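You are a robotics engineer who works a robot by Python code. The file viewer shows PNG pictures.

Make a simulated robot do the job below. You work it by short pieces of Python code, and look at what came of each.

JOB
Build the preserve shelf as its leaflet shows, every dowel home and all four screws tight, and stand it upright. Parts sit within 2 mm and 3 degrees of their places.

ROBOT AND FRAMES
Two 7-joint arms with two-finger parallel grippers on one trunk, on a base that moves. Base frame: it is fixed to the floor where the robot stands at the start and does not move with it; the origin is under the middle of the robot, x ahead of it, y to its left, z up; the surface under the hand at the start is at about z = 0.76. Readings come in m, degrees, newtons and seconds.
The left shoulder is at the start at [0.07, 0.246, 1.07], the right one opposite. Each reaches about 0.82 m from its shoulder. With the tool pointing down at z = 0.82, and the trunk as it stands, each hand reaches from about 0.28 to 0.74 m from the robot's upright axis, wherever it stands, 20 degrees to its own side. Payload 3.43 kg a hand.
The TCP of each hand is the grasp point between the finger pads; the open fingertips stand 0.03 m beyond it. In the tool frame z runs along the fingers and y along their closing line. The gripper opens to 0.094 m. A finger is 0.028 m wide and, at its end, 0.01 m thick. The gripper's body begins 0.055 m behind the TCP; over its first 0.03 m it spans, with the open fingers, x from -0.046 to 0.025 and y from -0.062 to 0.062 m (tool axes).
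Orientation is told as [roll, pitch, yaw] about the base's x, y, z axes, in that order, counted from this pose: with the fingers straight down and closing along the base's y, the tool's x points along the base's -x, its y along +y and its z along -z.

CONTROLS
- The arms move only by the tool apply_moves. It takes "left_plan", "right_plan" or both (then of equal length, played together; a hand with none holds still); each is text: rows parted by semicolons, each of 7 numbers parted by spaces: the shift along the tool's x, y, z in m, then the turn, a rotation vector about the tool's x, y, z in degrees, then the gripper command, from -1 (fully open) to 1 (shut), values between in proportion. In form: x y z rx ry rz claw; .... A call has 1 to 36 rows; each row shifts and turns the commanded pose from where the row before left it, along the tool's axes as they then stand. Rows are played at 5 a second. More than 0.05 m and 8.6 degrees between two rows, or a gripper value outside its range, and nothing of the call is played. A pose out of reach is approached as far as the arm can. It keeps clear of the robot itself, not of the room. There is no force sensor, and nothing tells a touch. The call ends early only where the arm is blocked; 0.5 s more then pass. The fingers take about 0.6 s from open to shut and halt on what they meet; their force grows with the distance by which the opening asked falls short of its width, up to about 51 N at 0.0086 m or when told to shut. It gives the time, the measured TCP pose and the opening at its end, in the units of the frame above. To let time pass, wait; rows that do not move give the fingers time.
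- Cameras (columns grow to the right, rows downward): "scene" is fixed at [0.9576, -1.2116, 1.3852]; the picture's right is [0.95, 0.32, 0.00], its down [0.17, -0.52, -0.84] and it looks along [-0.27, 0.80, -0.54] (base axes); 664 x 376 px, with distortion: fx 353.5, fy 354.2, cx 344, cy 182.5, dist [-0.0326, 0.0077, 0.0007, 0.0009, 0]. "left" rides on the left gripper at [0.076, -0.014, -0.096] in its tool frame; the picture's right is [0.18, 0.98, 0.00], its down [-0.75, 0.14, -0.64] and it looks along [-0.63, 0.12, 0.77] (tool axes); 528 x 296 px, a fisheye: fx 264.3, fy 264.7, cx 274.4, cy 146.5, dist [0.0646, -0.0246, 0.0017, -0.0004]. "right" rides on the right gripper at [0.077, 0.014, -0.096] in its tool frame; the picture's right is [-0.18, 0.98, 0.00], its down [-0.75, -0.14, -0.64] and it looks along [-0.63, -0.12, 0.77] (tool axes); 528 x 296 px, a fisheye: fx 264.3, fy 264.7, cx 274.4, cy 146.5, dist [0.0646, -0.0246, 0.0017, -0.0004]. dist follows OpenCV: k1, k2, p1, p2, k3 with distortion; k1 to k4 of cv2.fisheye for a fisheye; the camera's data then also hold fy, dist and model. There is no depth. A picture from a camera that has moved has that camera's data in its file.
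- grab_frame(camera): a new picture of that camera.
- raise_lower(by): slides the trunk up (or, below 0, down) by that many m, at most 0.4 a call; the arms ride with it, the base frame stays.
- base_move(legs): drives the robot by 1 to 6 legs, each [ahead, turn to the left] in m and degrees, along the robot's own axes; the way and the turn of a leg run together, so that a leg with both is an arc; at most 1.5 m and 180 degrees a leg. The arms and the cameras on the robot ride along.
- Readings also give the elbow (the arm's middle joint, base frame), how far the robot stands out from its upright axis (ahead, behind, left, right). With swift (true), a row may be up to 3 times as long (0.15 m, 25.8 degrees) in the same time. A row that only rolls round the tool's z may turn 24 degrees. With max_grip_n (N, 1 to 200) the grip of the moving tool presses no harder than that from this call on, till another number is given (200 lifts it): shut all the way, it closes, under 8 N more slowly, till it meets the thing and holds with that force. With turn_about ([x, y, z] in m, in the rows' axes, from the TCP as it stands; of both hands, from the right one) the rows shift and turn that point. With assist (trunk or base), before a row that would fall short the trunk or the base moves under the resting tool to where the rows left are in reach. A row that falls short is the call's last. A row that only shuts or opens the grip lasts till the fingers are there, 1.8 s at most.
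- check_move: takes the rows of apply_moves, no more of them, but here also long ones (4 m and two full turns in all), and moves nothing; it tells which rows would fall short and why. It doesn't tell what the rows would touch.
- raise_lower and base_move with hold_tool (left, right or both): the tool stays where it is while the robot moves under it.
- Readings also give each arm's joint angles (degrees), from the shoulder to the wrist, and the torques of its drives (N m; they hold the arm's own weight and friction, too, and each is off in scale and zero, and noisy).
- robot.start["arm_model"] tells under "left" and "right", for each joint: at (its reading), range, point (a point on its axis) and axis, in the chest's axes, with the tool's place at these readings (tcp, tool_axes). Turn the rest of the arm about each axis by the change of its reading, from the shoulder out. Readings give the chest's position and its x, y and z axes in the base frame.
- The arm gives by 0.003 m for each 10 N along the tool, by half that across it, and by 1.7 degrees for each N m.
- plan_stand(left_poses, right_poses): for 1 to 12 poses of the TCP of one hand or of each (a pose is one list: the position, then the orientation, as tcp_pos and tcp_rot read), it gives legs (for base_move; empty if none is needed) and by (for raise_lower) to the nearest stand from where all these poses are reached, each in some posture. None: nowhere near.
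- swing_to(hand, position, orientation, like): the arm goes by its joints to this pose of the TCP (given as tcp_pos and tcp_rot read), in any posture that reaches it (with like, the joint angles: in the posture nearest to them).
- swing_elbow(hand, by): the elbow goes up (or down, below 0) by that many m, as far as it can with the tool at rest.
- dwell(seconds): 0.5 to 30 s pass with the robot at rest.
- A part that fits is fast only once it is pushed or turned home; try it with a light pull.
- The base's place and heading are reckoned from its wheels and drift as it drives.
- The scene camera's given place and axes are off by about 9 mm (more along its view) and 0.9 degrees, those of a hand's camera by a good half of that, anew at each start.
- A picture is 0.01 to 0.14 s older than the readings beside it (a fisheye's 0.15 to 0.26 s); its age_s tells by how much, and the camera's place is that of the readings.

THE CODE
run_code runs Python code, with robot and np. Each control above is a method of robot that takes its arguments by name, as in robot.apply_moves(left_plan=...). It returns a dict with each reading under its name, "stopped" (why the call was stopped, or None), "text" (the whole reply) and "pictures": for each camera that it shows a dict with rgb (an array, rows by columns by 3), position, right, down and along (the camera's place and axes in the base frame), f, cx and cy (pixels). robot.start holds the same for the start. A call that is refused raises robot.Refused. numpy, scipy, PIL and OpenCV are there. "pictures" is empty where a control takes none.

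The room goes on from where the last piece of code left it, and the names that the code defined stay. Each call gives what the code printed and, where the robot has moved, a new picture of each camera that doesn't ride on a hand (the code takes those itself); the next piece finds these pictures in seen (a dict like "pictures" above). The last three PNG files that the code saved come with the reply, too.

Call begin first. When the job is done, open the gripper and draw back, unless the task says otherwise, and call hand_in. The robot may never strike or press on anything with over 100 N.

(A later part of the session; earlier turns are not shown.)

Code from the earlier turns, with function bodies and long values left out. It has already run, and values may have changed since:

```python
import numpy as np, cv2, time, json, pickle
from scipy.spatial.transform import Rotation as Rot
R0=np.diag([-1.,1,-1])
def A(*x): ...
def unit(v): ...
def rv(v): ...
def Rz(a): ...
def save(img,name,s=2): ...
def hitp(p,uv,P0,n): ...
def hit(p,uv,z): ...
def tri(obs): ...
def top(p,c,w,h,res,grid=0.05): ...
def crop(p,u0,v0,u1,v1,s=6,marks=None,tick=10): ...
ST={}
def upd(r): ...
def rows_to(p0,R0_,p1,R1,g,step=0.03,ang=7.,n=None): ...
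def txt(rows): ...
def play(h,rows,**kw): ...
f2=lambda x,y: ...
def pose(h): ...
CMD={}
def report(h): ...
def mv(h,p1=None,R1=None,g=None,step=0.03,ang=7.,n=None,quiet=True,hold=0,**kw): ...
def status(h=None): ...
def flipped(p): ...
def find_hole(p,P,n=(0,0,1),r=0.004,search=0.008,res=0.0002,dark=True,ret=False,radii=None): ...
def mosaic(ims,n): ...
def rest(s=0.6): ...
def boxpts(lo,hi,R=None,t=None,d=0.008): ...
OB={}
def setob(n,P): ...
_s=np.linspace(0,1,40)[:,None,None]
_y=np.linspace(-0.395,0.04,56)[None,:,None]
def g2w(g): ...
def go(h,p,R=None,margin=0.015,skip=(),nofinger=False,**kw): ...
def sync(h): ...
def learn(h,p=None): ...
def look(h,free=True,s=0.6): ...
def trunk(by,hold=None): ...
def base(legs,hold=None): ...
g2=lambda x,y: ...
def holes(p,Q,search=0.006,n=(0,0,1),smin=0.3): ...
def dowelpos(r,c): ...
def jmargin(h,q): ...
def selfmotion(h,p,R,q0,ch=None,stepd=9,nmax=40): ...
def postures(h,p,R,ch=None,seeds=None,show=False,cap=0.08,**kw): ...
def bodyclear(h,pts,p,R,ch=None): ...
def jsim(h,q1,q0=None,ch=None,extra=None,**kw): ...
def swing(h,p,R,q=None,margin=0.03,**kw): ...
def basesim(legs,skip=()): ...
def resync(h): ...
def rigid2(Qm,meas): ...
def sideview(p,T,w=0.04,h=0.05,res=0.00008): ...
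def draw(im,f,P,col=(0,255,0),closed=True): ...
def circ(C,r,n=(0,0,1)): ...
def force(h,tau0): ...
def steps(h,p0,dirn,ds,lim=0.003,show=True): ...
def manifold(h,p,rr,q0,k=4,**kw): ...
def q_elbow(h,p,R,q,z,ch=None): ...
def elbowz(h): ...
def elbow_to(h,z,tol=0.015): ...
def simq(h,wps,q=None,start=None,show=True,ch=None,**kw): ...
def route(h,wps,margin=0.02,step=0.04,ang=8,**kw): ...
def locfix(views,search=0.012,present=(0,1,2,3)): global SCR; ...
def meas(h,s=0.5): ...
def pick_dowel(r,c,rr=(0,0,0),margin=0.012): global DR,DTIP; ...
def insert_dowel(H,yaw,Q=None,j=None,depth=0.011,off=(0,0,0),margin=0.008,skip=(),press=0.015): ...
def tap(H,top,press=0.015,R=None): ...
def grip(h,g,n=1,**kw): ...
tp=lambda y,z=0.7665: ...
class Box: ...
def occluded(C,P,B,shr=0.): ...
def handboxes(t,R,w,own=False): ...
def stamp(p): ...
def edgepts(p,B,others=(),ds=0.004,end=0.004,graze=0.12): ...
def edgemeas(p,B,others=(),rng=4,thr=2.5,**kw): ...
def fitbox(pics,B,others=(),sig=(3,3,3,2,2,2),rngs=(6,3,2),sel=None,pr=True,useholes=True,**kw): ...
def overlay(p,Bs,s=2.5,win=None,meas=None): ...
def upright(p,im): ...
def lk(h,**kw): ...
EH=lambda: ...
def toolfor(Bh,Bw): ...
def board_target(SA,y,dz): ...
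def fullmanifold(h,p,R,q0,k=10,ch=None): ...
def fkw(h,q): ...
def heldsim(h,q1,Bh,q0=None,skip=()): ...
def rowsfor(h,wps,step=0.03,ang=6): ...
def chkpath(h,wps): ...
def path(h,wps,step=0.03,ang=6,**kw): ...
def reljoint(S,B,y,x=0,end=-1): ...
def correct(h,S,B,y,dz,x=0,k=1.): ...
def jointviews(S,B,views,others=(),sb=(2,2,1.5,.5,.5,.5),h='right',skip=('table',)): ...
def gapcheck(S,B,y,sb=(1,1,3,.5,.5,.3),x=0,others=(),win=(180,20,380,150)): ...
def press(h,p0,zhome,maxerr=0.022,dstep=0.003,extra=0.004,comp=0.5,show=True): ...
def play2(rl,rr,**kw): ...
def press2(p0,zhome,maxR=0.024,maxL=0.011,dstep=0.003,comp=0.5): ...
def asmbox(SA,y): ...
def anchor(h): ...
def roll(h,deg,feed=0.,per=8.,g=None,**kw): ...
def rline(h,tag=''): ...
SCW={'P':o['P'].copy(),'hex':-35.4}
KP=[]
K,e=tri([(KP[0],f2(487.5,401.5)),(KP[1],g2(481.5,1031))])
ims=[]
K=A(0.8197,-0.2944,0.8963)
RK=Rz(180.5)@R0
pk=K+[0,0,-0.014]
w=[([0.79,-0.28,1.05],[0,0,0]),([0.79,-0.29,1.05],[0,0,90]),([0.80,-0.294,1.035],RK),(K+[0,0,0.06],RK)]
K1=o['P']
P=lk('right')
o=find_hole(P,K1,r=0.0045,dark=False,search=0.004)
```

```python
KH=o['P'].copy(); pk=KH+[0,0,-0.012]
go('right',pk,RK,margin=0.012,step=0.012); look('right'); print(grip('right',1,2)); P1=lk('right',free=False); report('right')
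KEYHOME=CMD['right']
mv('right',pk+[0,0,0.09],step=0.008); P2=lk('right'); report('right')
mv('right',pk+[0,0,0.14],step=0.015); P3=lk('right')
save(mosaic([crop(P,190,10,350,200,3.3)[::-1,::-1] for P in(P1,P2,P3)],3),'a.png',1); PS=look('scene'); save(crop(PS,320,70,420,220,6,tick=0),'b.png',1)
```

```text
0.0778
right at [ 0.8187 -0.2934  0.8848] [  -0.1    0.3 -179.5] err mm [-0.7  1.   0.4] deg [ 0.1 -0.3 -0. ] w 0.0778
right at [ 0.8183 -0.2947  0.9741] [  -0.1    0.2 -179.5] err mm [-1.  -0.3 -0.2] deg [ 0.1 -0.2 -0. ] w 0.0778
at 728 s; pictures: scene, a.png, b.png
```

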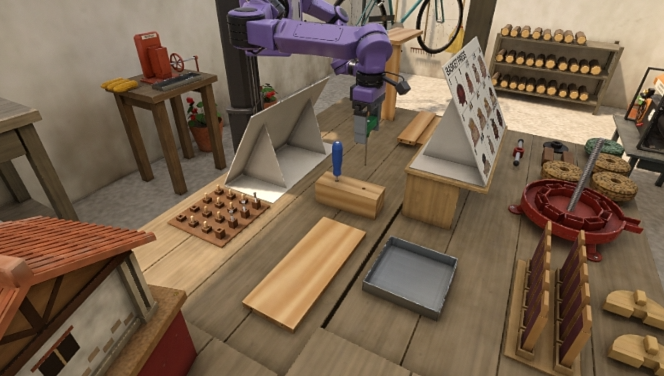

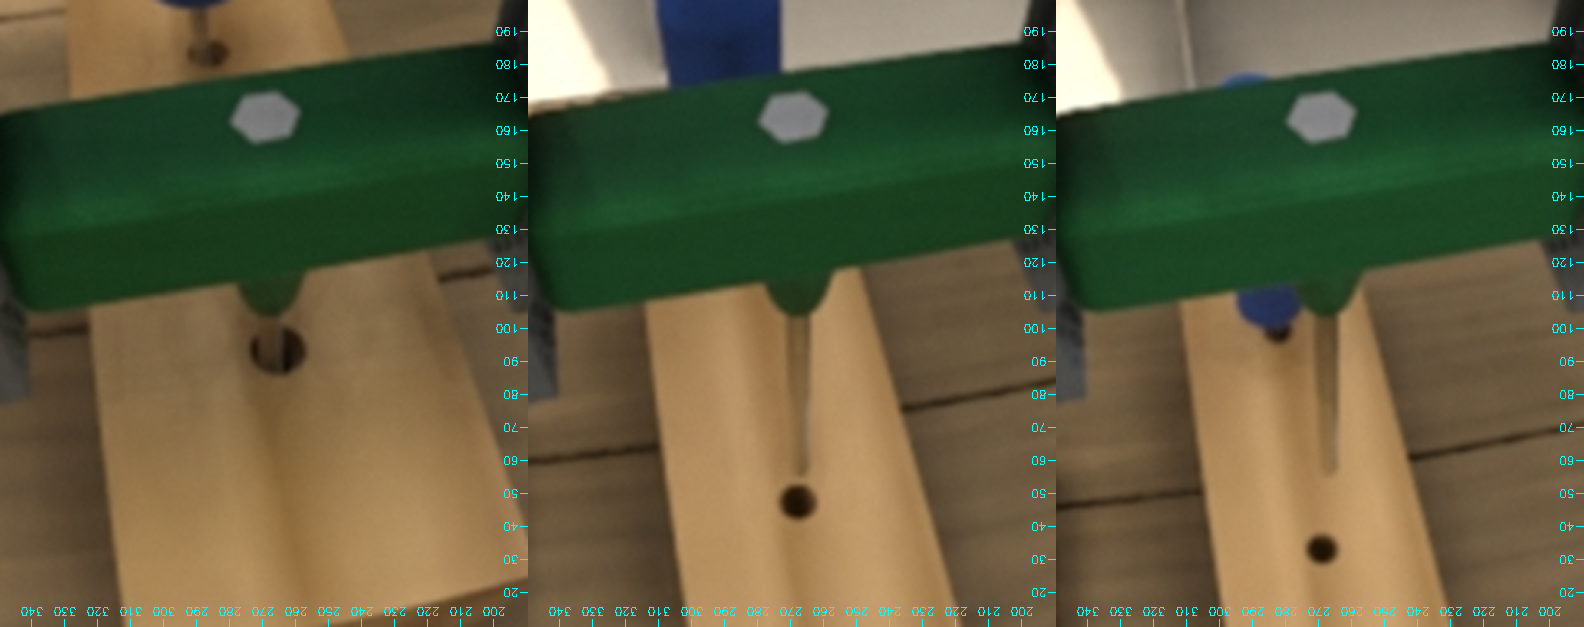

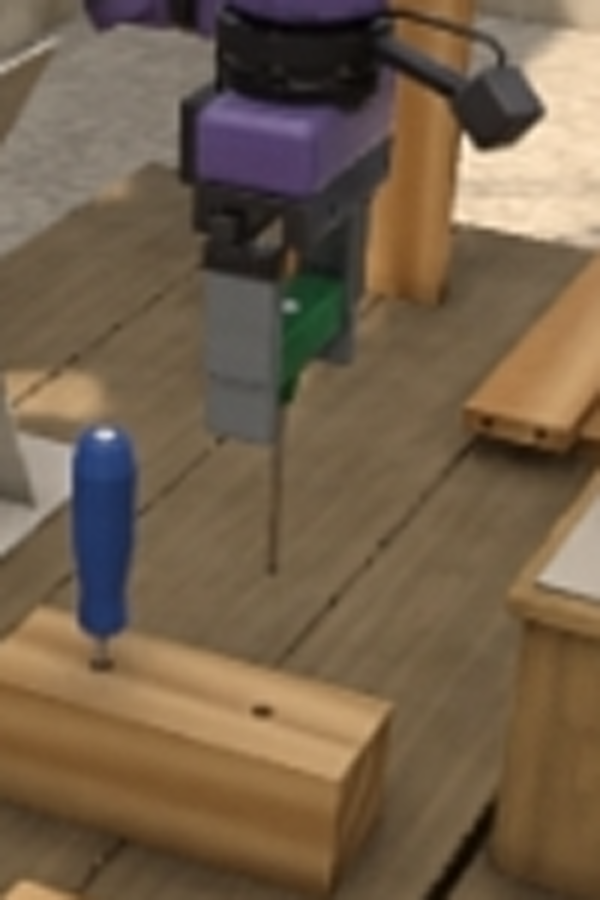

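```python
def tipray(P,uv,L):
    t,R=P['tool']; Q=hitp(P,uv,t+R[:,2]*L,R[:,2]); return R.T@(Q-t)
for L in(0.105,0.11,0.115,0.12): print(L,tipray(P3,(266.6,57.5),L)*1e3)
o=find_hole(P2,A(*KH[:2],0.836),r=0.004,search=0.005); print('block hole',o['P'],o['r'],'key top',KH); BLKH=o['P']
w=[([0.80,-0.294,1.10],RK),([0.79,-0.26,1.12],[0,0,90]),([0.78,-0.10,1.12],[0,0,45]),([0.71,0.10,1.16],[0,0,45],1.34),([0.67,0.22,1.28],[0,0,60]),(A(*SCW['P'][:2],1.29)+[0.03,0,0],[0,0,60])]
print(simq('right',w,show=False)); route('right',w); anchor('right'); status('right'); P=lk('right')
save(crop(P,190,0,350,130,6)[::-1,::-1],'a.png',1)
```

```text
0.105 [  3.1766  -2.3387 105.    ]
0.11 [  1.3198  -2.8251 110.    ]
0.115 [ -0.5371  -3.3115 115.    ]
0.12 [ -2.394   -3.7978 120.    ]
block hole [ 0.8195 -0.2918  0.836 ] 0.00478685779716798 key top [ 0.8194 -0.2942  0.8963]
((0.049, 'cam/bench', 0, 0.25), 0, np.float64(23.040770596355415))
right [0.6398 0.3757 1.2901] [ 0.2  0.2 60. ] w 0.0779 q [130.9, -0.6, 69.1, 55.2, -2.9, -122.2, 57.8] el [0.5385 0.0604 1.4131]
chest [0.1798 0.1387 1.2277] base [0.1978, 0.1089, 15.8]
at 740 s; pictures: scene, a.png
```

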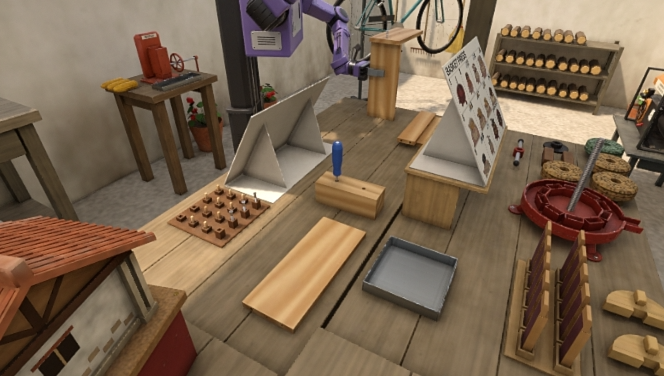

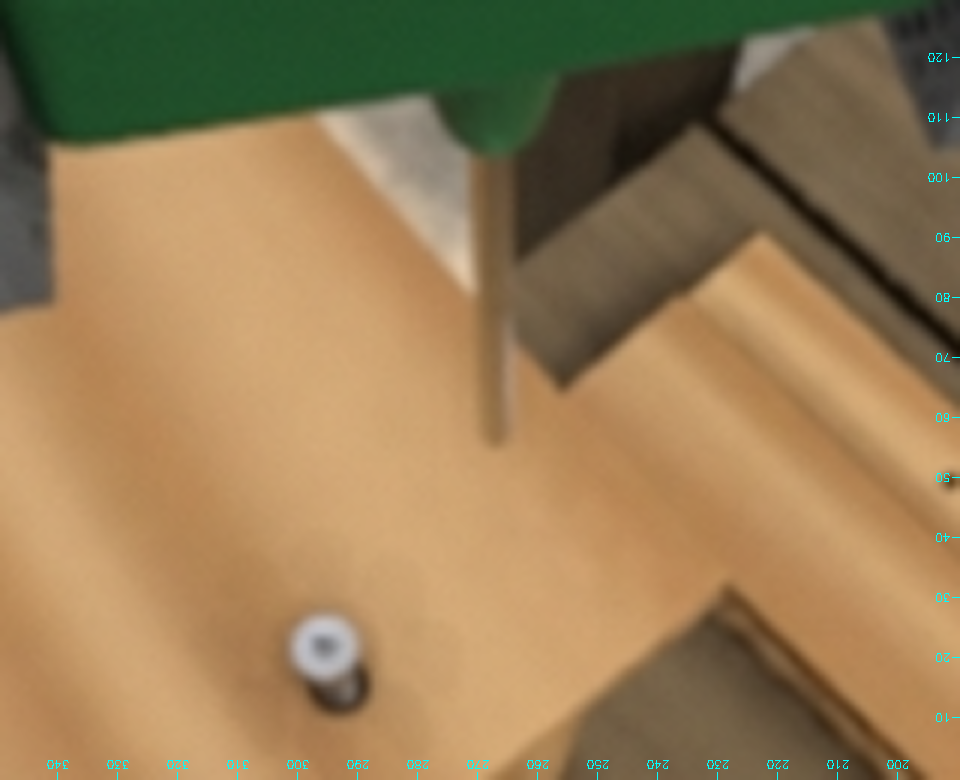

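```python
t0=CMD['right'][0].copy(); mv('right',[t0[0],t0[1],1.232],step=0.015); rest()
print(steps('right',A(t0[0],t0[1],1.232),[0,0,-1],np.arange(0.002,0.0281,0.002),0.0025)); tc,_=meas('right'); print(tc,CMD['right'][0]); Pc=lk('right',free=False)
mv('right',t0+[0,0,-0.01]); go('right',[0.69,0.28,1.28],[0,0,60]); P=lk('right')
save(mosaic([crop(Q,245,35,290,115,10)[::-1,::-1] for Q in(Pc,P)],2),'a.png',1)
```

```text
2.0 z 1.2293 err [-0.1  0.  -0.7] F [-1.  1.  1.] w 0.0779 
4.0 z 1.2281 err [ 0.4 -0.   0.1] F [1. 4. 0.] w 0.0779 
6.0 z 1.2264 err [-0.3  0.6  0.4] F [0. 2. 0.] w 0.0779 
8.0 z 1.2242 err [0.3 0.2 0.2] F [-0.  2.  1.] w 0.0779 
10.0 z 1.2236 err [-0.   0.2  1.6] F [1. 4. 2.] w 0.0779 
12.0 z 1.2236 err [-0.2  0.2  3.6] F [-0.  2.  7.] w 0.0779 
(np.float64(0.012), np.float64(0.0036000000000000476))
[0.6389 0.3755 1.2234] [0.6393 0.3748 1.22  ]
at 750 s; pictures: scene, a.png
```

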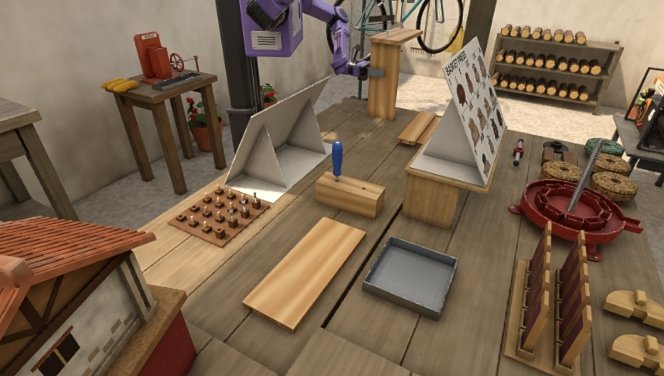

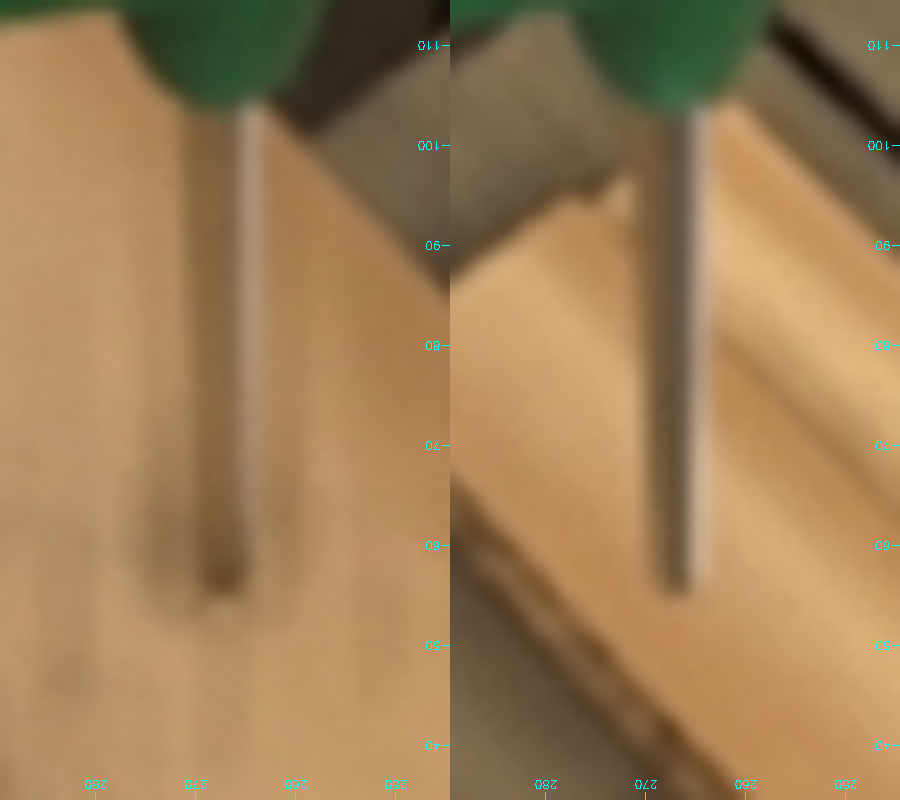

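```python
def keyaxis(P,uv,L=0.119):
    t,R=P['tool']; o=find_hole(P,t+R@A(0,0,-0.012),n=-R[:,2],r=0.0045,dark=False,search=0.003); top_=R.T@(o['P']-t); tip=tipray(P,uv,L)
    z=unit(tip-top_); ax=np.cross([0,0,1],z); print('top',top_*1e3,'tip',tip*1e3,'tilt %.2f'%np.degrees(np.arcsin(np.linalg.norm(ax)))); return tip,rv(np.degrees(ax)),top_
KT,KR,KTOP=keyaxis(P,(266.6,57.0))
def keypose(Pw,yaw):
    R=Rz(yaw)@R0@KR.T; return A(Pw)-R@KT,R
Sx=A(*SCW['P'][:2],1.134)
w=[keypose(Sx+[0,0,0.02],y) for y in(60,120,180,240,295)]+[keypose(Sx,y) for y in(295,235,175,115,55,-5,-65)]+[keypose(Sx-[0,0,0.03],y) for y in(-65,55,175,295)]
simq('right',w); print(chkpath('right',w[:9]),chkpath('right',w[:1]+w[9:12]))
```

```text
top [  0.5974   0.4604 -12.    ] tip [ -1.5827  -3.611  119.    ] tilt 2.02
[0.609 0.375 1.273] (0.139, 'finger/asm', 0, 1.0) 0.0 [ 133.    2.   68.   64.   -3. -116.   58.]  el [0.54 0.05 1.42]
[0.609 0.375 1.273] (0.139, 'finger/asm', 0, 1.0) 0.0 [ 123.    3.   84.   63.  -11. -129.   12.]  el [0.56 0.06 1.38]
[0.609 0.375 1.273] (0.139, 'finger/asm', 0, 1.0) 0.0 [ 112.    3.  101.   64.  -17. -145.  -32.]  el [0.58 0.07 1.34]
[0.609 0.374 1.273] (0.139, 'finger/asm', 0, 1.0) 0.0 [ 103.    1.  115.   67.  -16. -163.  -74.]  el [0.59 0.08 1.31]
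[0.609 0.374 1.273] (0.139, 'finger/asm', 0, 1.0) 0.0 [ 101.    1.  117.   68.  -17. -163. -129.]  el [0.59 0.08 1.3 ]
[0.609 0.374 1.253] (0.119, 'finger/asm', 0, 1.0) 0.0 [  97.    2.  118.   71.  -20. -163. -128.]  el [0.6  0.08 1.28]
[0.609 0.374 1.253] (0.119, 'finger/asm', 0, 1.0) 0.0 [ 108.    5.  103.   70.  -24. -142.  -87.]  el [0.59 0.06 1.33]
[0.609 0.375 1.253] (0.119, 'finger/asm', 0, 1.0) 0.0 [ 120.    4.   86.   67.  -17. -127.  -41.]  el [0.57 0.05 1.37]
[0.609 0.375 1.253] (0.119, 'finger/asm', 0, 1.0) 0.0 [ 130.    2.   70.   66.   -7. -115.    5.]  el [0.54 0.05 1.41]
[0.609 0.375 1.253] (0.119, 'finger/asm', 0, 1.0) 0.0 [ 140.   -2.   55.   68.    4. -105.   52.]  el [0.51 0.06 1.44]
[0.61  0.375 1.253] (0.119, 'finger/asm', 0, 1.0) 0.0 [149.  -8.  41.  70.  16. -96. 100.]  el [0.47 0.06 1.46]
[0.609 0.374 1.253] (0.119, 'finger/asm', 0, 1.0) 0.0 [157. -17.  29.  71.  30. -94. 150.]  el [0.42 0.09 1.47]
[0.609 0.374 1.223] (0.089, 'finger/asm', 0, 1.0) 0.0 [156. -18.  29.  75.  28. -88. 147.]  el [0.42 0.09 1.47]
[0.609 0.375 1.223] (0.089, 'finger/asm', 0, 1.0) 0.0 [139.  -1.  54.  72.   1. -99.  50.]  el [0.52 0.05 1.44]
[0.609 0.375 1.223] (0.089, 'finger/asm', 0, 1.0) 0.0 [ 119.    6.   83.   71.  -21. -120.  -44.]  el [0.58 0.05 1.37]
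[0.609 0.374 1.223] (0.089, 'finger/asm', 0, 1.0) 0.0 [  96.    5.  114.   75.  -30. -151. -137.]  el [0.61 0.06 1.27]
every row is in reach every row is in reach
at 750 s; pictures: scene
```

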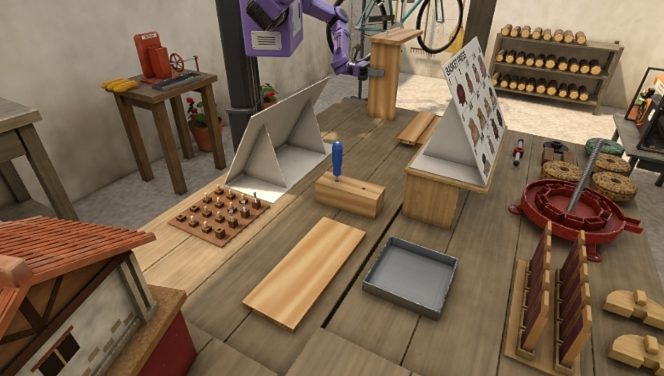

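```python
def find_head(P,S,search=0.004,ret=False):
    return find_hole(P,S,r=0.0019,search=search,res=0.0001,ret=ret)
Y0=294.6
path('right',[keypose(Sx+[0,0,0.03],60)],0.02); path('right',[keypose(Sx+[0,0,0.025],y) for y in(120,180,240,Y0)],0.02,8); P=lk('right'); report('right'); status('right')
o=find_head(P,Sx); print((o['P']-Sx)*1e3,o['r'],o['e'],o['s']); S1=o['P']+(CMD['right'][0]-P['tool'][0])*[.5,.5,0]
path('right',[keypose(S1+[0,0,0.001],Y0)],0.008); P2=lk('right'); report('right')
def tipview(P,S,w=0.02,h=0.025,res=0.00005):
    t,R=P['tool']; im,f=sideview(P,t+R@KT,w,h,res); draw(im,f,circ(S,0.005)); draw(im,f,circ(t+R@KT,0.002),(0,255,255)); return im
save(mosaic([tipview(P,o['P'],h=0.03),tipview(P2,o['P'],h=0.03),crop(P2,252,40,282,80,15)[::-1,::-1]],3),'a.png',1)
```

```text
right at [0.6081 0.3737 1.2781] [  2.    0.9 -65.4] err mm [-1.  -0.5  0. ] deg [ 0.  -0.2 -0. ] w 0.0777
right [0.6081 0.3737 1.2781] [  2.    0.9 -65.4] w 0.0777 q [109.6, 4.1, 105.4, 67.4, -22.0, -143.9, -145.6] el [0.5901 0.0619 1.3327]
chest [0.18   0.1393 1.2293] base [0.1978, 0.1089, 15.8]
[-0.2345 -1.0027  0.    ] 0.0017723919720438518 0.000218230761041705 0.18200534582138062
right at [0.6078 0.3735 1.253 ] [  2.    0.9 -65.5] err mm [-1.2  0.2 -1.1] deg [ 0.  -0.2 -0.1] w 0.0777
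at 761 s; pictures: scene, a.png
```

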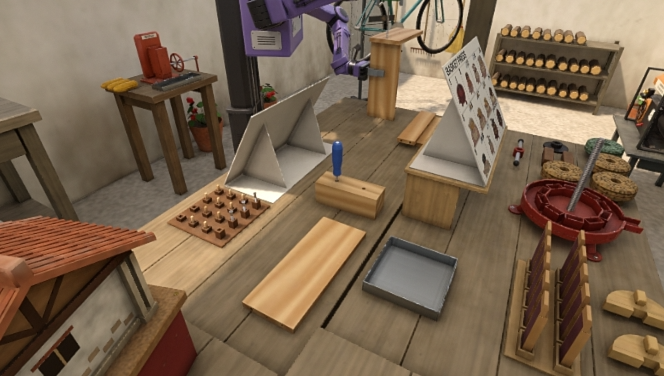

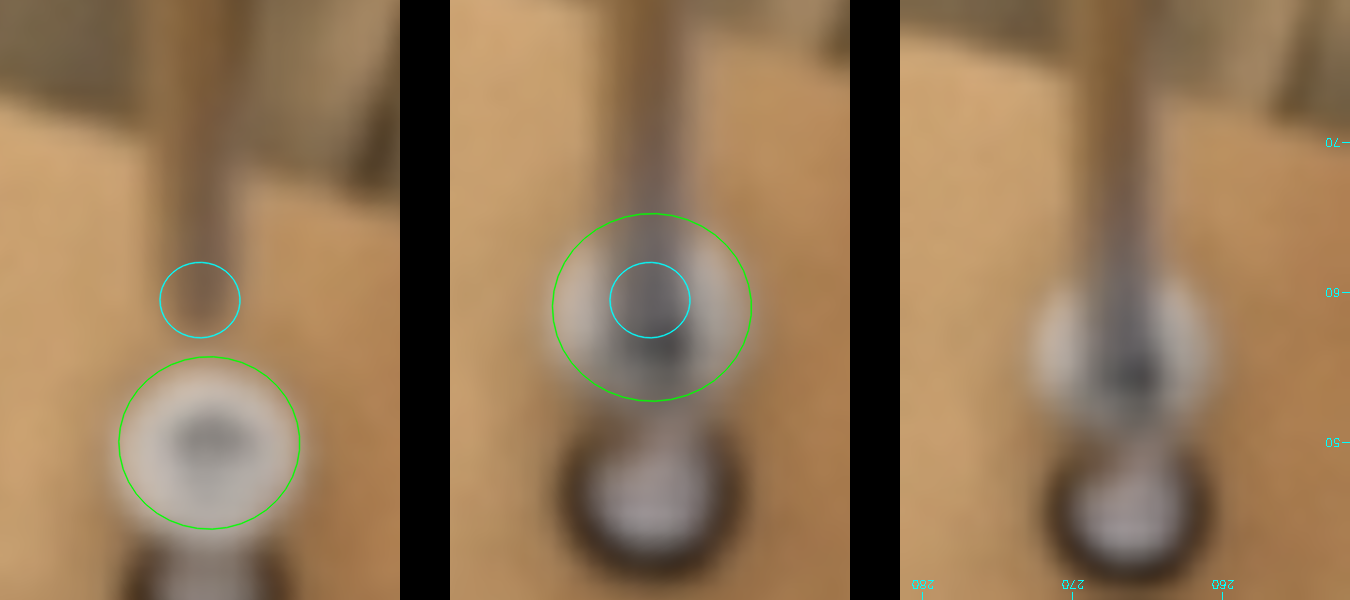

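```python
S1=S1+CMD['right'][1][:,0]*[1,1,0]*0.0005
p0,R=keypose(S1,Y0); mv('right',p0+[0,0,0.001],R); rest()
print(steps('right',p0,[0,0,-1],np.arange(0,0.0081,0.001),0.003)); t,Rm=meas('right'); print('tip depth',(S1[2]-(t+Rm@KT)[2])*1e3)
P2=lk('right',free=False); save(crop(P2,252,40,282,80,15)[::-1,::-1],'a.png',1)
```

```text
0.0 z 1.2526 err [ 0.9  1.1 -0.5] F [2. 2. 0.] w 0.0777 
1.0 z 1.2521 err [-0.1 -1.4  0. ] F [ 1. -1.  2.] w 0.0777 
2.0 z 1.2520 err [-0.5 -1.3  0.9] F [1. 1. 3.] w 0.0777 
3.0 z 1.2519 err [-0.3 -1.4  1.8] F [-0. -3.  5.] w 0.0777 
4.0 z 1.2519 err [-0.2 -1.3  2.8] F [ 1. -0.  5.] w 0.0777 
5.0 z 1.2524 err [0.4 0.1 4.3] F [1. 1. 9.] w 0.0777 
(np.float64(0.005), np.float64(0.004335398865449314))
tip depth 1.0064337086508335
at 767 s; pictures: scene, a.png
```

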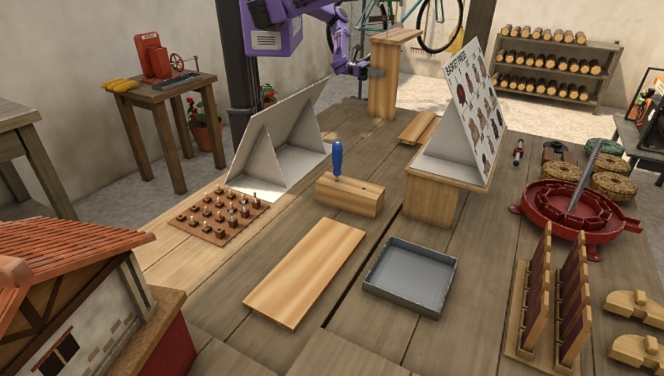

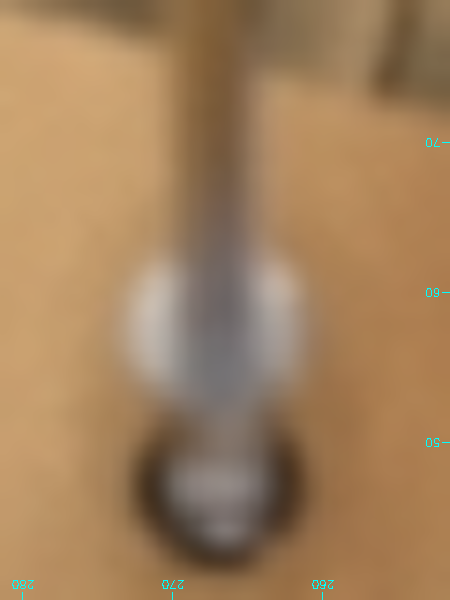

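```python
KS={'P':S1.copy(),'yaw':Y0,'z':S1[2]-0.005}
def kmove(dyaw=0.,z=None,per=8.,P=None):
    "turn the key clockwise by dyaw about its own axis while its tip goes to height z"
    z1=KS['z'] if z is None else z; P0=A(*KS['P'][:2],KS['z']); P1=A(*(KS['P'] if P is None else P)[:2],z1)
    n=max(1,int(np.ceil(abs(dyaw)/per)),int(np.ceil(np.linalg.norm(P1-P0)/0.004))); rows=[]; cur=CMD['right']
    for i in range(1,n+1):
        nx=keypose(P0+(P1-P0)*i/n,KS['yaw']-dyaw*i/n); rows+=rows_to(*cur,*nx,1,n=1); cur=nx
    r=play('right',rows); CMD['right']=cur; KS.update(yaw=KS['yaw']-dyaw,z=z1,P=P1)
    if r['stopped']: sync('right'); raise RuntimeError(r['stopped'])
def kline(tag=''):
    t,R=pose('right'); tip=t+R@KT; ea=Rot.from_matrix(CMD['right'][1].T@R).as_rotvec(degrees=True)
    s='%s yaw %.0f tip z %.1f give %.1f lat %s lag %.1f t7 %.2f w %.1f'%(tag,KS['yaw'],(tip[2]-1.1043)*1e3,(tip[2]-KS['z'])*1e3,np.round((tip-KS['P'])[:2]*1e3,1),-ea[2],ST['right_joint torques'][6],ST['right_width']*1e3); print(s)
for i in range(9): kmove(8,per=4); kline()
```

```text
yaw 287 tip z 28.6 give 3.9 lat [-0.3  0.2] lag 0.5 t7 0.19 w 77.7
 yaw 279 tip z 29.5 give 4.8 lat [1.3 0.9] lag 0.4 t7 0.04 w 77.7
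 yaw 271 tip z 29.3 give 4.6 lat [-0.  -0.7] lag 0.2 t7 0.04 w 77.7
 yaw 263 tip z 29.3 give 4.6 lat [ 0.  -0.3] lag 0.3 t7 0.06 w 77.7
 yaw 255 tip z 26.2 give 1.5 lat [-0.3  0.8] lag -0.0 t7 -0.02 w 77.7
 yaw 247 tip z 26.2 give 1.5 lat [-0.1  0.2] lag -0.0 t7 -0.01 w 77.7
 yaw 239 tip z 27.2 give 2.5 lat [-0.5  1.7] lag 0.6 t7 0.24 w 77.7
 yaw 231 tip z 27.1 give 2.4 lat [0.6 1.3] lag 0.6 t7 0.18 w 77.7
 yaw 223 tip z 25.6 give 0.9 lat [0.3 0.3] lag 0.4 t7 0.23 w 77.7
at 775 s; pictures: scene
```

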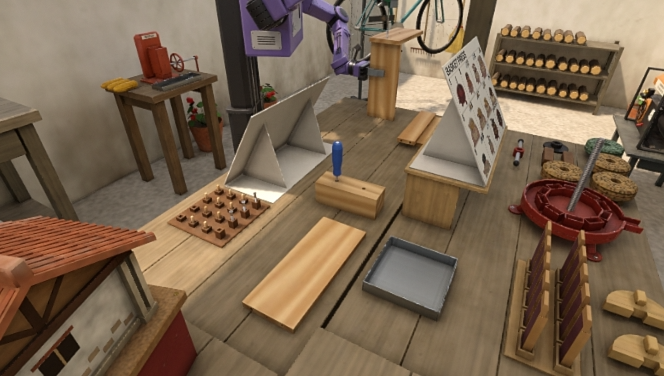

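```python
kmove(0,1.1043+0.0262-0.0035)
while KS['yaw']>-60:
    d=min(48,KS['yaw']+65.4); kmove(d,KS['z']-0.003*d/360); kline()
status()
```

```text
yaw 175 tip z 25.3 give 3.0 lat [-0.  1.] lag 0.8 t7 0.27 w 77.7
 yaw 127 tip z 25.9 give 4.0 lat [0.8 1.2] lag 0.8 t7 0.27 w 77.7
 yaw 79 tip z 25.8 give 4.3 lat [-1.   0.6] lag 0.7 t7 0.24 w 77.7
 yaw 31 tip z 25.4 give 4.3 lat [-0.1  1.3] lag 0.6 t7 0.29 w 77.7
 yaw -17 tip z 23.6 give 2.9 lat [-0.4 -0.8] lag 0.5 t7 0.31 w 77.7
 yaw -65 tip z 23.2 give 2.9 lat [-0.8 -1.1] lag 0.3 t7 0.33 w 77.6
left [0.5875 0.3759 0.9636] [-151.2   89.6   26.3] w 0.0201 q [62.8, 45.0, 66.8, 119.3, -75.1, 75.1, 96.0] el [0.2444 0.6378 1.1158]
right [0.6083 0.3724 1.2466] [  1.7   1.2 -65.1] w 0.0776 q [154.3, -13.8, 33.4, 71.7, 24.2, -92.7, 153.2] el [0.4411 0.0764 1.4663]
chest [0.1796 0.1378 1.23  ] base [0.1978, 0.1089, 15.8]
at 786 s; pictures: scene
```

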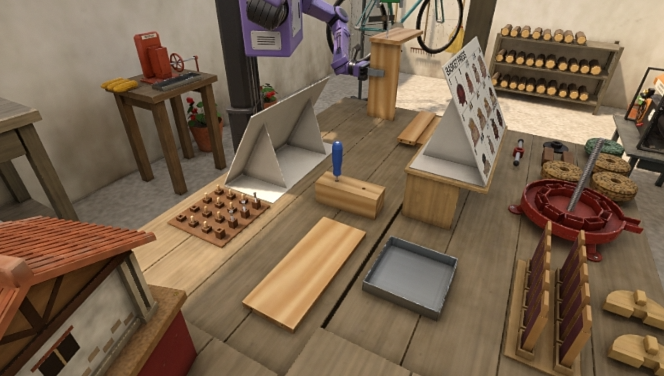

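```python
lib16 = r'''
ZF=1.1043
def tipnow(n=1):
    t,R=meas('right') if n else pose('right'); return t+R@KT
def kstate():
    t,R=pose('right'); tip=t+R@KT; ea=Rot.from_matrix(CMD['right'][1].T@R).as_rotvec(degrees=True)
    return tip,-ea[2],ST['right_joint torques'][6]
def rewind(back=7.,span=360.):
    z=KS['seat']; kmove(-back,z-0.001,per=4); kmove(0,z+0.0075); kmove(-span,per=8.4)
def seat(search=True):
    z=KS['seat']; kmove(0,z+0.0045); rest(0.5); kmove(0,z+0.001); kmove(0,z-0.003)
    P0=KS['P'].copy()
    for k,(a,b) in enumerate([(0,0),(.7,0),(-.7,0),(0,.7),(0,-.7),(1.3,0),(-1.3,0),(0,1.3),(0,-1.3)]):
        if k:
            if not search: break
            kmove(0,z+0.0045); kmove(-64,P=P0+A(a,b,0)*1e-3); rest(0.5); kmove(0,z+0.001); kmove(0,z-0.002)
        for i in range(9):
            tip=tipnow()
            if tip[2]<z+0.0016:
                if k or i: print('  seated after try',k,'turn',i*8,'at %.1f'%((tip[2]-z)*1e3))
                return True
            if i<8: kmove(8,per=4)
    raise RuntimeError('key not seated')
def drive(yend,zstop=-9,tmax=1.2,chunk=46.):
    log=[]; zs=[]; y0=KS['yaw']; z0=KS['seat']
    while KS['yaw']>yend+0.1:
        d=min(chunk,KS['yaw']-yend); KS['seat']-=0.003*d/360; kmove(d,KS['seat']-0.0035); tip,lag,t7=kstate(); zs.append(tip[2]-KS['seat']); log.append((t7,lag,(tip-KS['P'])[:2]))
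        if t7>tmax or KS['seat']-ZF<zstop: break
    dz=np.mean(zs); lat=np.mean([l[2] for l in log],0)
    if len(zs)>3: KS['seat']+=0.6*dz; KS['P'][:2]+=0.5*lat
    print('stroke %.0f deg tip z %.1f (vs model %.1f) lat %s t7 %s lag %.1f w %.1f'%(y0-KS['yaw'],(KS['seat']-ZF)*1e3,dz*1e3,np.round(lat*1e3,1),' '.join('%.2f'%l[0] for l in log),log[-1][1],ST['right_width']*1e3))
    return dz,log[-1][0]
'''
open('lib16.py','w').write(lib16); exec(lib16)
KS['seat']=ZF+0.0235
for k in range(3):
    rewind(); seat(); dz,t7=drive(-65.4)
    if dz>0.0012 or t7>1.2: break
P2=lk('right',free=False); save(crop(P2,230,30,310,190,5)[::-1,::-1],'a.png',1); t,R=P2['tool']
o=find_hole(P2,t+R@KTOP,n=-R[:,2],r=0.0045,dark=False,search=0.003); print((R.T@(o['P']-t)-KTOP)*1e3)
```

```text
seated after try 8 turn 0 at -3.4
stroke 367 deg tip z 16.8 (vs model -6.1) lat [6.9 1. ] t7 0.11 0.12 0.11 0.00 0.03 0.10 -0.01 0.08 lag 0.5 w 77.5
stroke 367 deg tip z 9.5 (vs model -7.1) lat [6.5 1.3] t7 0.08 0.08 0.05 0.03 0.06 0.12 0.03 0.00 lag 0.4 w 77.5
stroke 367 deg tip z 1.8 (vs model -7.7) lat [6.5 0.6] t7 0.03 0.03 0.11 0.01 0.06 0.09 0.08 0.05 lag 0.6 w 77.5
[-0.0475  0.0718  0.    ]
at 1008 s; pictures: scene, a.png
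```

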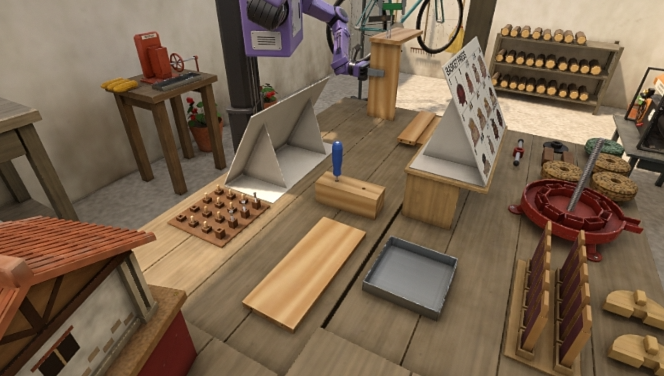

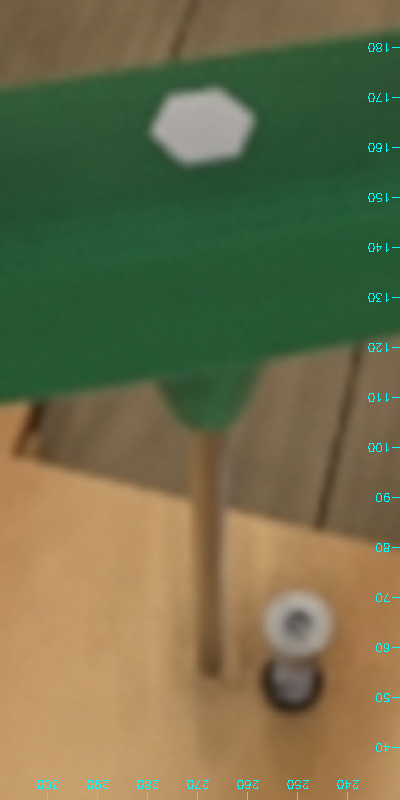

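```python
report('right'); status('right'); print(KS); print(tipnow()); print(ST['text'][-900:])
kmove(0,KS['z']+0.045); rest(); report('right')
```

```text
right at [0.621  0.3719 1.2228] [  2.9   1.1 -65. ] err mm [ 5.5 -1.9 -3.5] deg [ 0.6 -1.   0.4] w 0.0775
right [0.621  0.3719 1.2228] [  2.9   1.1 -65. ] w 0.0775 q [153.2, -14.0, 32.1, 74.3, 21.3, -86.9, 150.0] el [0.4441 0.0798 1.466 ]
chest [0.1795 0.1379 1.2281] base [0.1978, 0.1089, 15.8]
{'P': array([0.6186, 0.3745, 1.1072]), 'yaw': -65.4, 'z': np.float64(1.1072031779711848), 'seat': np.float64(1.1060606276572142)}
[0.6229 0.3738 1.1044]
clock: 1007.1
left_tcp_pos: [0.6357, 0.2849, 0.9641]
left_tcp_rot: [-154.3, 89.5, 14.9]
left_width: 0.0201
left_joint angles: [62.7, 45.0, 66.8, 119.4, -75.3, 75.5, 95.6]
left_joint torques: [10.37, 1.18, 7.47, 4.65, -0.72, -0.16, -0.25]
left_elbow: [0.3346, 0.6023, 1.1153]
right_tcp_pos: [0.6691, 0.276, 1.2228]
right_tcp_rot: [2.8, 1.1, -73.3]
right_width: 0.0775
right_joint angles: [153.2, -13.9, 32.1, 74.3, 21.3, -86.9, 149.9]
right_joint torques: [10.94, 4.97, 0.83, -6.43, -0.02, 0.11, 0.05]
right_elbow: [0.451, 0.0133, 1.466]
right joints allow a turn about the tool's z of: [20.0, -360.0]
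trunk travel left (down, up): [-0.809, 0.031]
robot x, y, heading: [0.1978, 0.1089, 15.8]
stands out: [0.551, 0.272, 0.504, 0.312]
chest position: [0.1979, 0.1099, 1.2281]
chest axes: [[0.9627, 0.2706, 0.0005], [-0.2706, 0.9627, -0.0003], [-0.0005, 0.0001, 1.0]]
right at [0.6241 0.3748 1.2641] [  2.7   1.  -64.7] err mm [ 5.4  0.7 -7.2] deg [ 0.4 -0.8  0.7] w 0.0775
at 1012 s; pictures: scene
```

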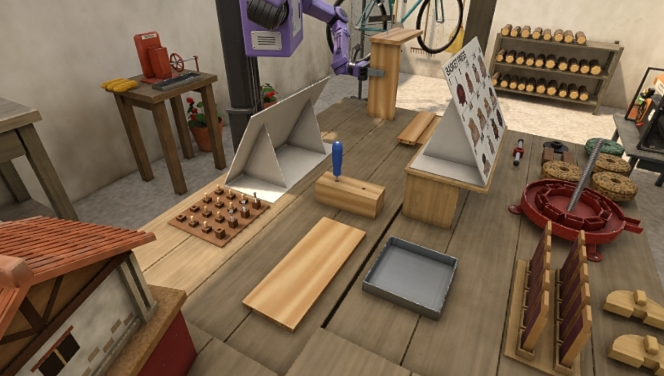

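```python
lib17 = r'''
KNOWN=('clock','left_','right_','trunk travel','robot x','stands out','chest','left joints allow','right joints allow')
def extra(r): return [l for l in r['text'].split('\n') if l.strip() and not l.startswith(KNOWN)]
def play(h,rows,**kw):
    r=None
    for i in range(0,len(rows),36):
        r=upd(robot.apply_moves(**{h+'_plan':txt(rows[i:i+36])},**kw)); x=extra(r)
        if x or r['stopped']:
            print('NOTE',x,r['stopped'])
            if r['stopped'] or any('short' in l for l in x): r['stopped']=r['stopped'] or 'short'; ST['stopped']=r['stopped']; break
    ST['text']=r['text']
    return r
def find_head(P,S,search=0.004,ret=False):
    q=dict(P); f=P['rgb'].astype(np.float32); g=np.clip((f[...,2]+3)/(f[...,0]+3),0.3,1.05); q['rgb']=np.repeat(np.clip((g-0.3)*330,0,255)[...,None],3,2).astype(np.uint8)
    return find_hole(q,S,r=0.005,dark=False,search=search,res=0.00015,ret=ret)
'''
open('lib17.py','w').write(lib17); exec(lib17)
KS.update(P=S1.copy(),z=ZF+0.055,seat=ZF+0.0235)
CMD['right']=keypose(A(*S1[:2],KS['z']),KS['yaw']); anchor('right'); report('right')
ims=[]
for d in(0,-100,-100,-105.4):
    kmove(d,per=8.4); P=lk('right'); Sh=A(*S1[:2],ZF+0.027); o=find_head(P,Sh,ret=True); print(KS['yaw'],(o['P']-Sh)*1e3,o['r'],o['e'],np.round((P['tool'][0]-CMD['right'][0])*1e3,1)); ims+=[o['im'],tipview(P,o['P'],0.016,0.035,0.0001)]
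status('right'); print([l for l in ST['text'].split('\n') if 'allow' in l]); save(mosaic(ims,4),'a.png',1)
```

```text
right at [0.6087 0.3741 1.2776] [  1.9   1.1 -65.5] err mm [-0.1  0.2 -0.8] deg [ 0.2 -0.  -0.1] w 0.0775
-65.4 [ 0.0923 -0.3069  0.    ] 0.0052775468151524995 0.00035679313508184935 [ 0.1  0.  -0.1]
34.599999999999994 [0.0616 0.3993 0.    ] 0.005064928488419448 0.00015943737721121396 [0.2 0.1 0.3]
134.6 [-0.2286  0.2739  0.    ] 0.0053739021101270905 0.0002569815631514439 [-0.3  0.2  0.7]
240.0 [-0.5118  0.0579  0.    ] 0.005264960927780406 0.0004615786731385412 [-0.1  0.  -0.3]
right [0.6087 0.3744 1.2771] [   2.     1.  -120.1] w 0.0775 q [112.9, 3.4, 100.8, 65.9, -19.9, -142.0, -93.4] el [0.5839 0.062  1.3483]
chest [0.1797 0.1382 1.2277] base [0.1978, 0.1089, 15.8]
["right joints allow a turn about the tool's z of: [270.0, -90.0]"]
at 1026 s; pictures: scene, a.png
```

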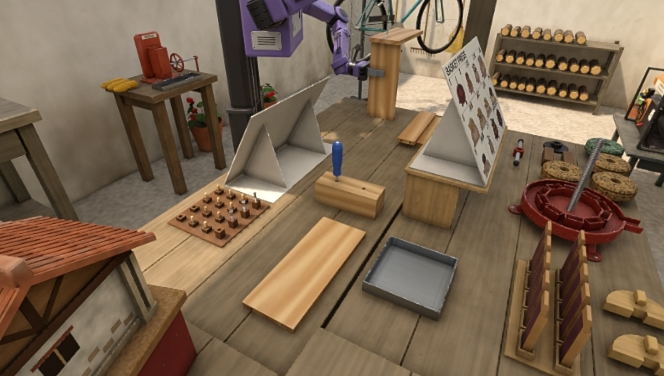

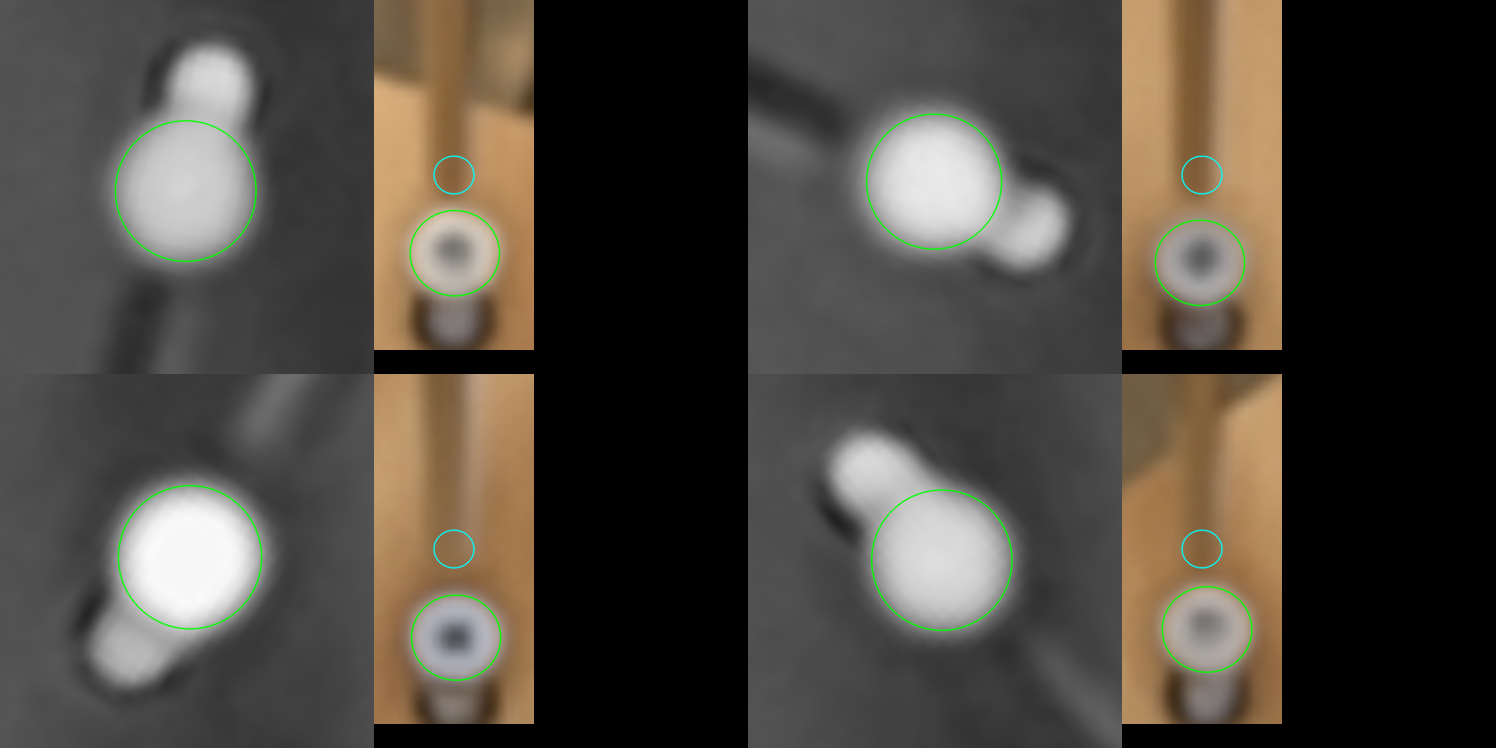

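```python
lib18 = r'''
def sight(hover=0.022):
    "hover over the screw, find its head, centre the key on it"
    zh=KS['seat']+0.003; kmove(0,zh+hover); P=lk('right'); Sh=A(*KS['P'][:2],zh); o=find_head(P,Sh,search=0.005); d=o['P']-Sh; e=P['tool'][0]-CMD['right'][0]
    t,R=P['tool']; k=find_hole(P,t+R@KTOP,n=-R[:,2],r=0.0045,dark=False,search=0.003); slip=np.linalg.norm(R.T@(k['P']-t)-KTOP)
    if np.linalg.norm(d)>0.0035 or not 0.0044<o['r']<0.0058 or slip>0.0008 or np.linalg.norm(e)>0.002: raise RuntimeError('sight %s r %.4f slip %.4f e %s'%(d,o['r'],slip,e))
    kmove(0,zh+0.0015,P=Sh+0.7*(d-0.5*e)); KS['pic']=P; return d
def seat():
    z=KS['seat']; rest(0.5); kmove(0,z+0.001); kmove(0,z-0.0025); y0=KS['yaw']
    for i in range(9):
        tip=tipnow()
        if tip[2]<z-0.0021: raise RuntimeError('key too low %.1f'%((tip[2]-z)*1e3))
        if tip[2]<z+0.0016:
            if i: print('  seated after turn',i*8,'at %.1f'%((tip[2]-z)*1e3))
            return True
        if i<8: kmove(8,per=4)
    kmove(0,z+0.006); kmove(KS['yaw']-y0); return False
def drive(yend,zstop=-9,tmax=1.2,chunk=44.):
    log=[]; zs=[]; y0=KS['yaw']
    while KS['yaw']>yend+0.1:
        d=min(chunk,KS['yaw']-yend); KS['seat']-=0.003*d/360; kmove(d,KS['seat']-0.003); tip,lag,t7=kstate(); zs.append(tip[2]-KS['seat']); log.append((t7,lag,(tip-KS['P'])[:2]))
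        if t7>tmax or KS['seat']-ZF<zstop: break
    dz=np.mean(zs); lat=np.mean([l[2] for l in log],0)
    if len(zs)>3: KS['seat']+=0.5*dz
    print('stroke %.0f deg tip z %.1f (vs model %.1f) lat %s t7 %s lag %.1f w %.1f'%(y0-KS['yaw'],(KS['seat']-ZF)*1e3,dz*1e3,np.round(lat*1e3,1),' '.join('%.2f'%l[0] for l in log),log[-1][1],ST['right_width']*1e3))
    return dz,np.median([l[0] for l in log]),log[-1][0]
def rewind(ystart,back=7.):
    z=KS['seat']; kmove(-back,z-0.001,per=4); kmove(0,z+0.009); kmove(KS['yaw']-ystart,per=8.4)
def cycle(ystart,**kw):
    rewind(ystart)
    for k in range(3):
        d=sight()
        if seat(): break
        print('  not seated, head offset',d*1e3)
    else: raise RuntimeError('not seated')
    return drive(ystart-307,**kw)
'''
open('lib18.py','w').write(lib18); exec(lib18)
YS=275.; kmove(KS['yaw']-YS); print(sight()*1e3); print(seat()); print(drive(YS-307))
```

```text
[-0.1154  0.5244  0.    ]
  seated after turn 32 at 1.0
True
stroke 275 deg tip z 21.4 (vs model 0.4) lat [ 0.3 -0.5] t7 0.28 0.37 0.35 0.32 0.33 0.38 0.37 lag 0.6 w 77.5
(np.float64(0.000434301397912229), np.float64(0.35), 0.37)
at 1050 s; pictures: scene
```

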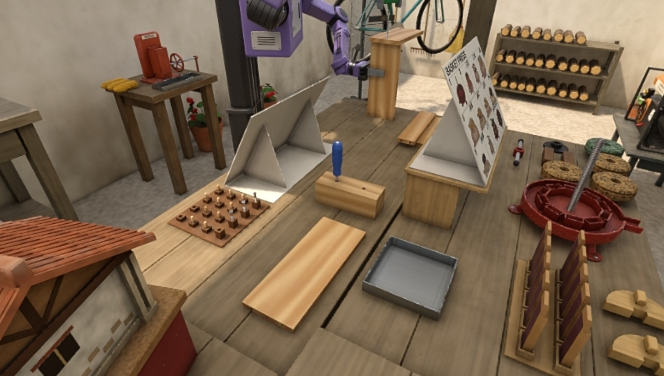

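```python
def strokes(n,zstop=0.0005,tmax=1.3):
    for k in range(n):
        dz,tm,tl=cycle(YS,zstop=zstop,tmax=tmax)
        if abs(dz)>0.0016 or tm<0.15 or tl>tmax or KS['seat']-ZF<zstop: break
t0=time.time(); strokes(4); print(time.time()-t0); status()
```

```text
not seated, head offset [ 0.2621 -0.6048  0.    ]
stroke 307 deg tip z 19.3 (vs model 0.9) lat [0.8 0.9] t7 0.34 0.36 0.38 0.37 0.41 0.44 0.46 lag 1.1 w 77.5
stroke 307 deg tip z 16.9 (vs model 0.2) lat [-0.   0.4] t7 0.47 0.50 0.51 0.52 0.47 0.51 0.53 lag 0.9 w 77.5
  not seated, head offset [-0.2719  0.3285  0.    ]
  not seated, head offset [-0.2111  0.0087  0.    ]
  not seated, head offset [-0.8815 -0.0619  0.    ]
Traceback (most recent call last):
  File "code115", line 6, in <module>
    t0=time.time(); strokes(4); print(time.time()-t0); status()
                    ~~~~~~~^^^
  File "code115", line 4, in strokes
    dz,tm,tl=cycle(YS,zstop=zstop,tmax=tmax)
             ~~~~~^^^^^^^^^^^^^^^^^^^^^^^^^^
RuntimeError: not seated
at 1199 s; pictures: scene
```

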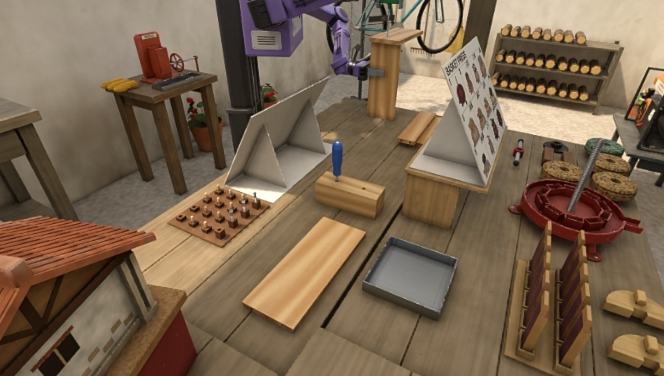

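```python
print(KS['yaw'],KS['P'],(KS['seat']-ZF)*1e3); d=sight(); print(d*1e3); Pa=KS['pic']; z=KS['seat']; Pb=lk('right'); report('right')
kmove(0,z+0.001); kmove(0,z-0.0025); Pc=lk('right',free=False); kline()
for i in range(8):
    kmove(8,per=4); kline()
    if ST['right_joint torques'][6]>0.3: break
o=find_head(Pa,A(*KS['P'][:2],z+0.003))
save(mosaic([tipview(Pa,o['P'],h=0.03),tipview(Pb,o['P'],h=0.03),tipview(Pc,o['P'],h=0.03)],3),'a.png',1)
```

```text
275.0 [0.6078 0.3744 1.1272] 16.870018410598764
[0.6295 0.1244 0.    ]
right at [0.6086 0.3744 1.2425] [  2.    1.2 -84.9] err mm [ 0.7  0.2 -2. ] deg [ 0.2 -0.2  0.1] w 0.0775
 yaw 275 tip z 19.3 give 5.0 lat [ 1.7 -0.4] lag -0.1 t7 0.00 w 77.5
 yaw 267 tip z 19.3 give 5.0 lat [ 1.5 -0.5] lag 0.4 t7 0.08 w 77.5
 yaw 259 tip z 19.3 give 5.0 lat [ 1.5 -0.4] lag 0.3 t7 0.09 w 77.5
 yaw 251 tip z 19.6 give 5.3 lat [0.4 0.1] lag 0.3 t7 0.08 w 77.5
 yaw 243 tip z 19.6 give 5.3 lat [0.4 0.2] lag 0.4 t7 0.07 w 77.5
 yaw 235 tip z 19.6 give 5.3 lat [ 0.5 -0.1] lag 0.1 t7 0.09 w 77.5
 yaw 227 tip z 19.6 give 5.3 lat [ 0.4 -0. ] lag 0.4 t7 0.11 w 77.5
 yaw 219 tip z 19.6 give 5.3 lat [ 0.4 -0. ] lag 0.2 t7 0.12 w 77.5
 yaw 211 tip z 19.6 give 5.3 lat [0.5 0. ] lag 0.3 t7 0.13 w 77.5
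at 1213 s; pictures: scene, a.png
```

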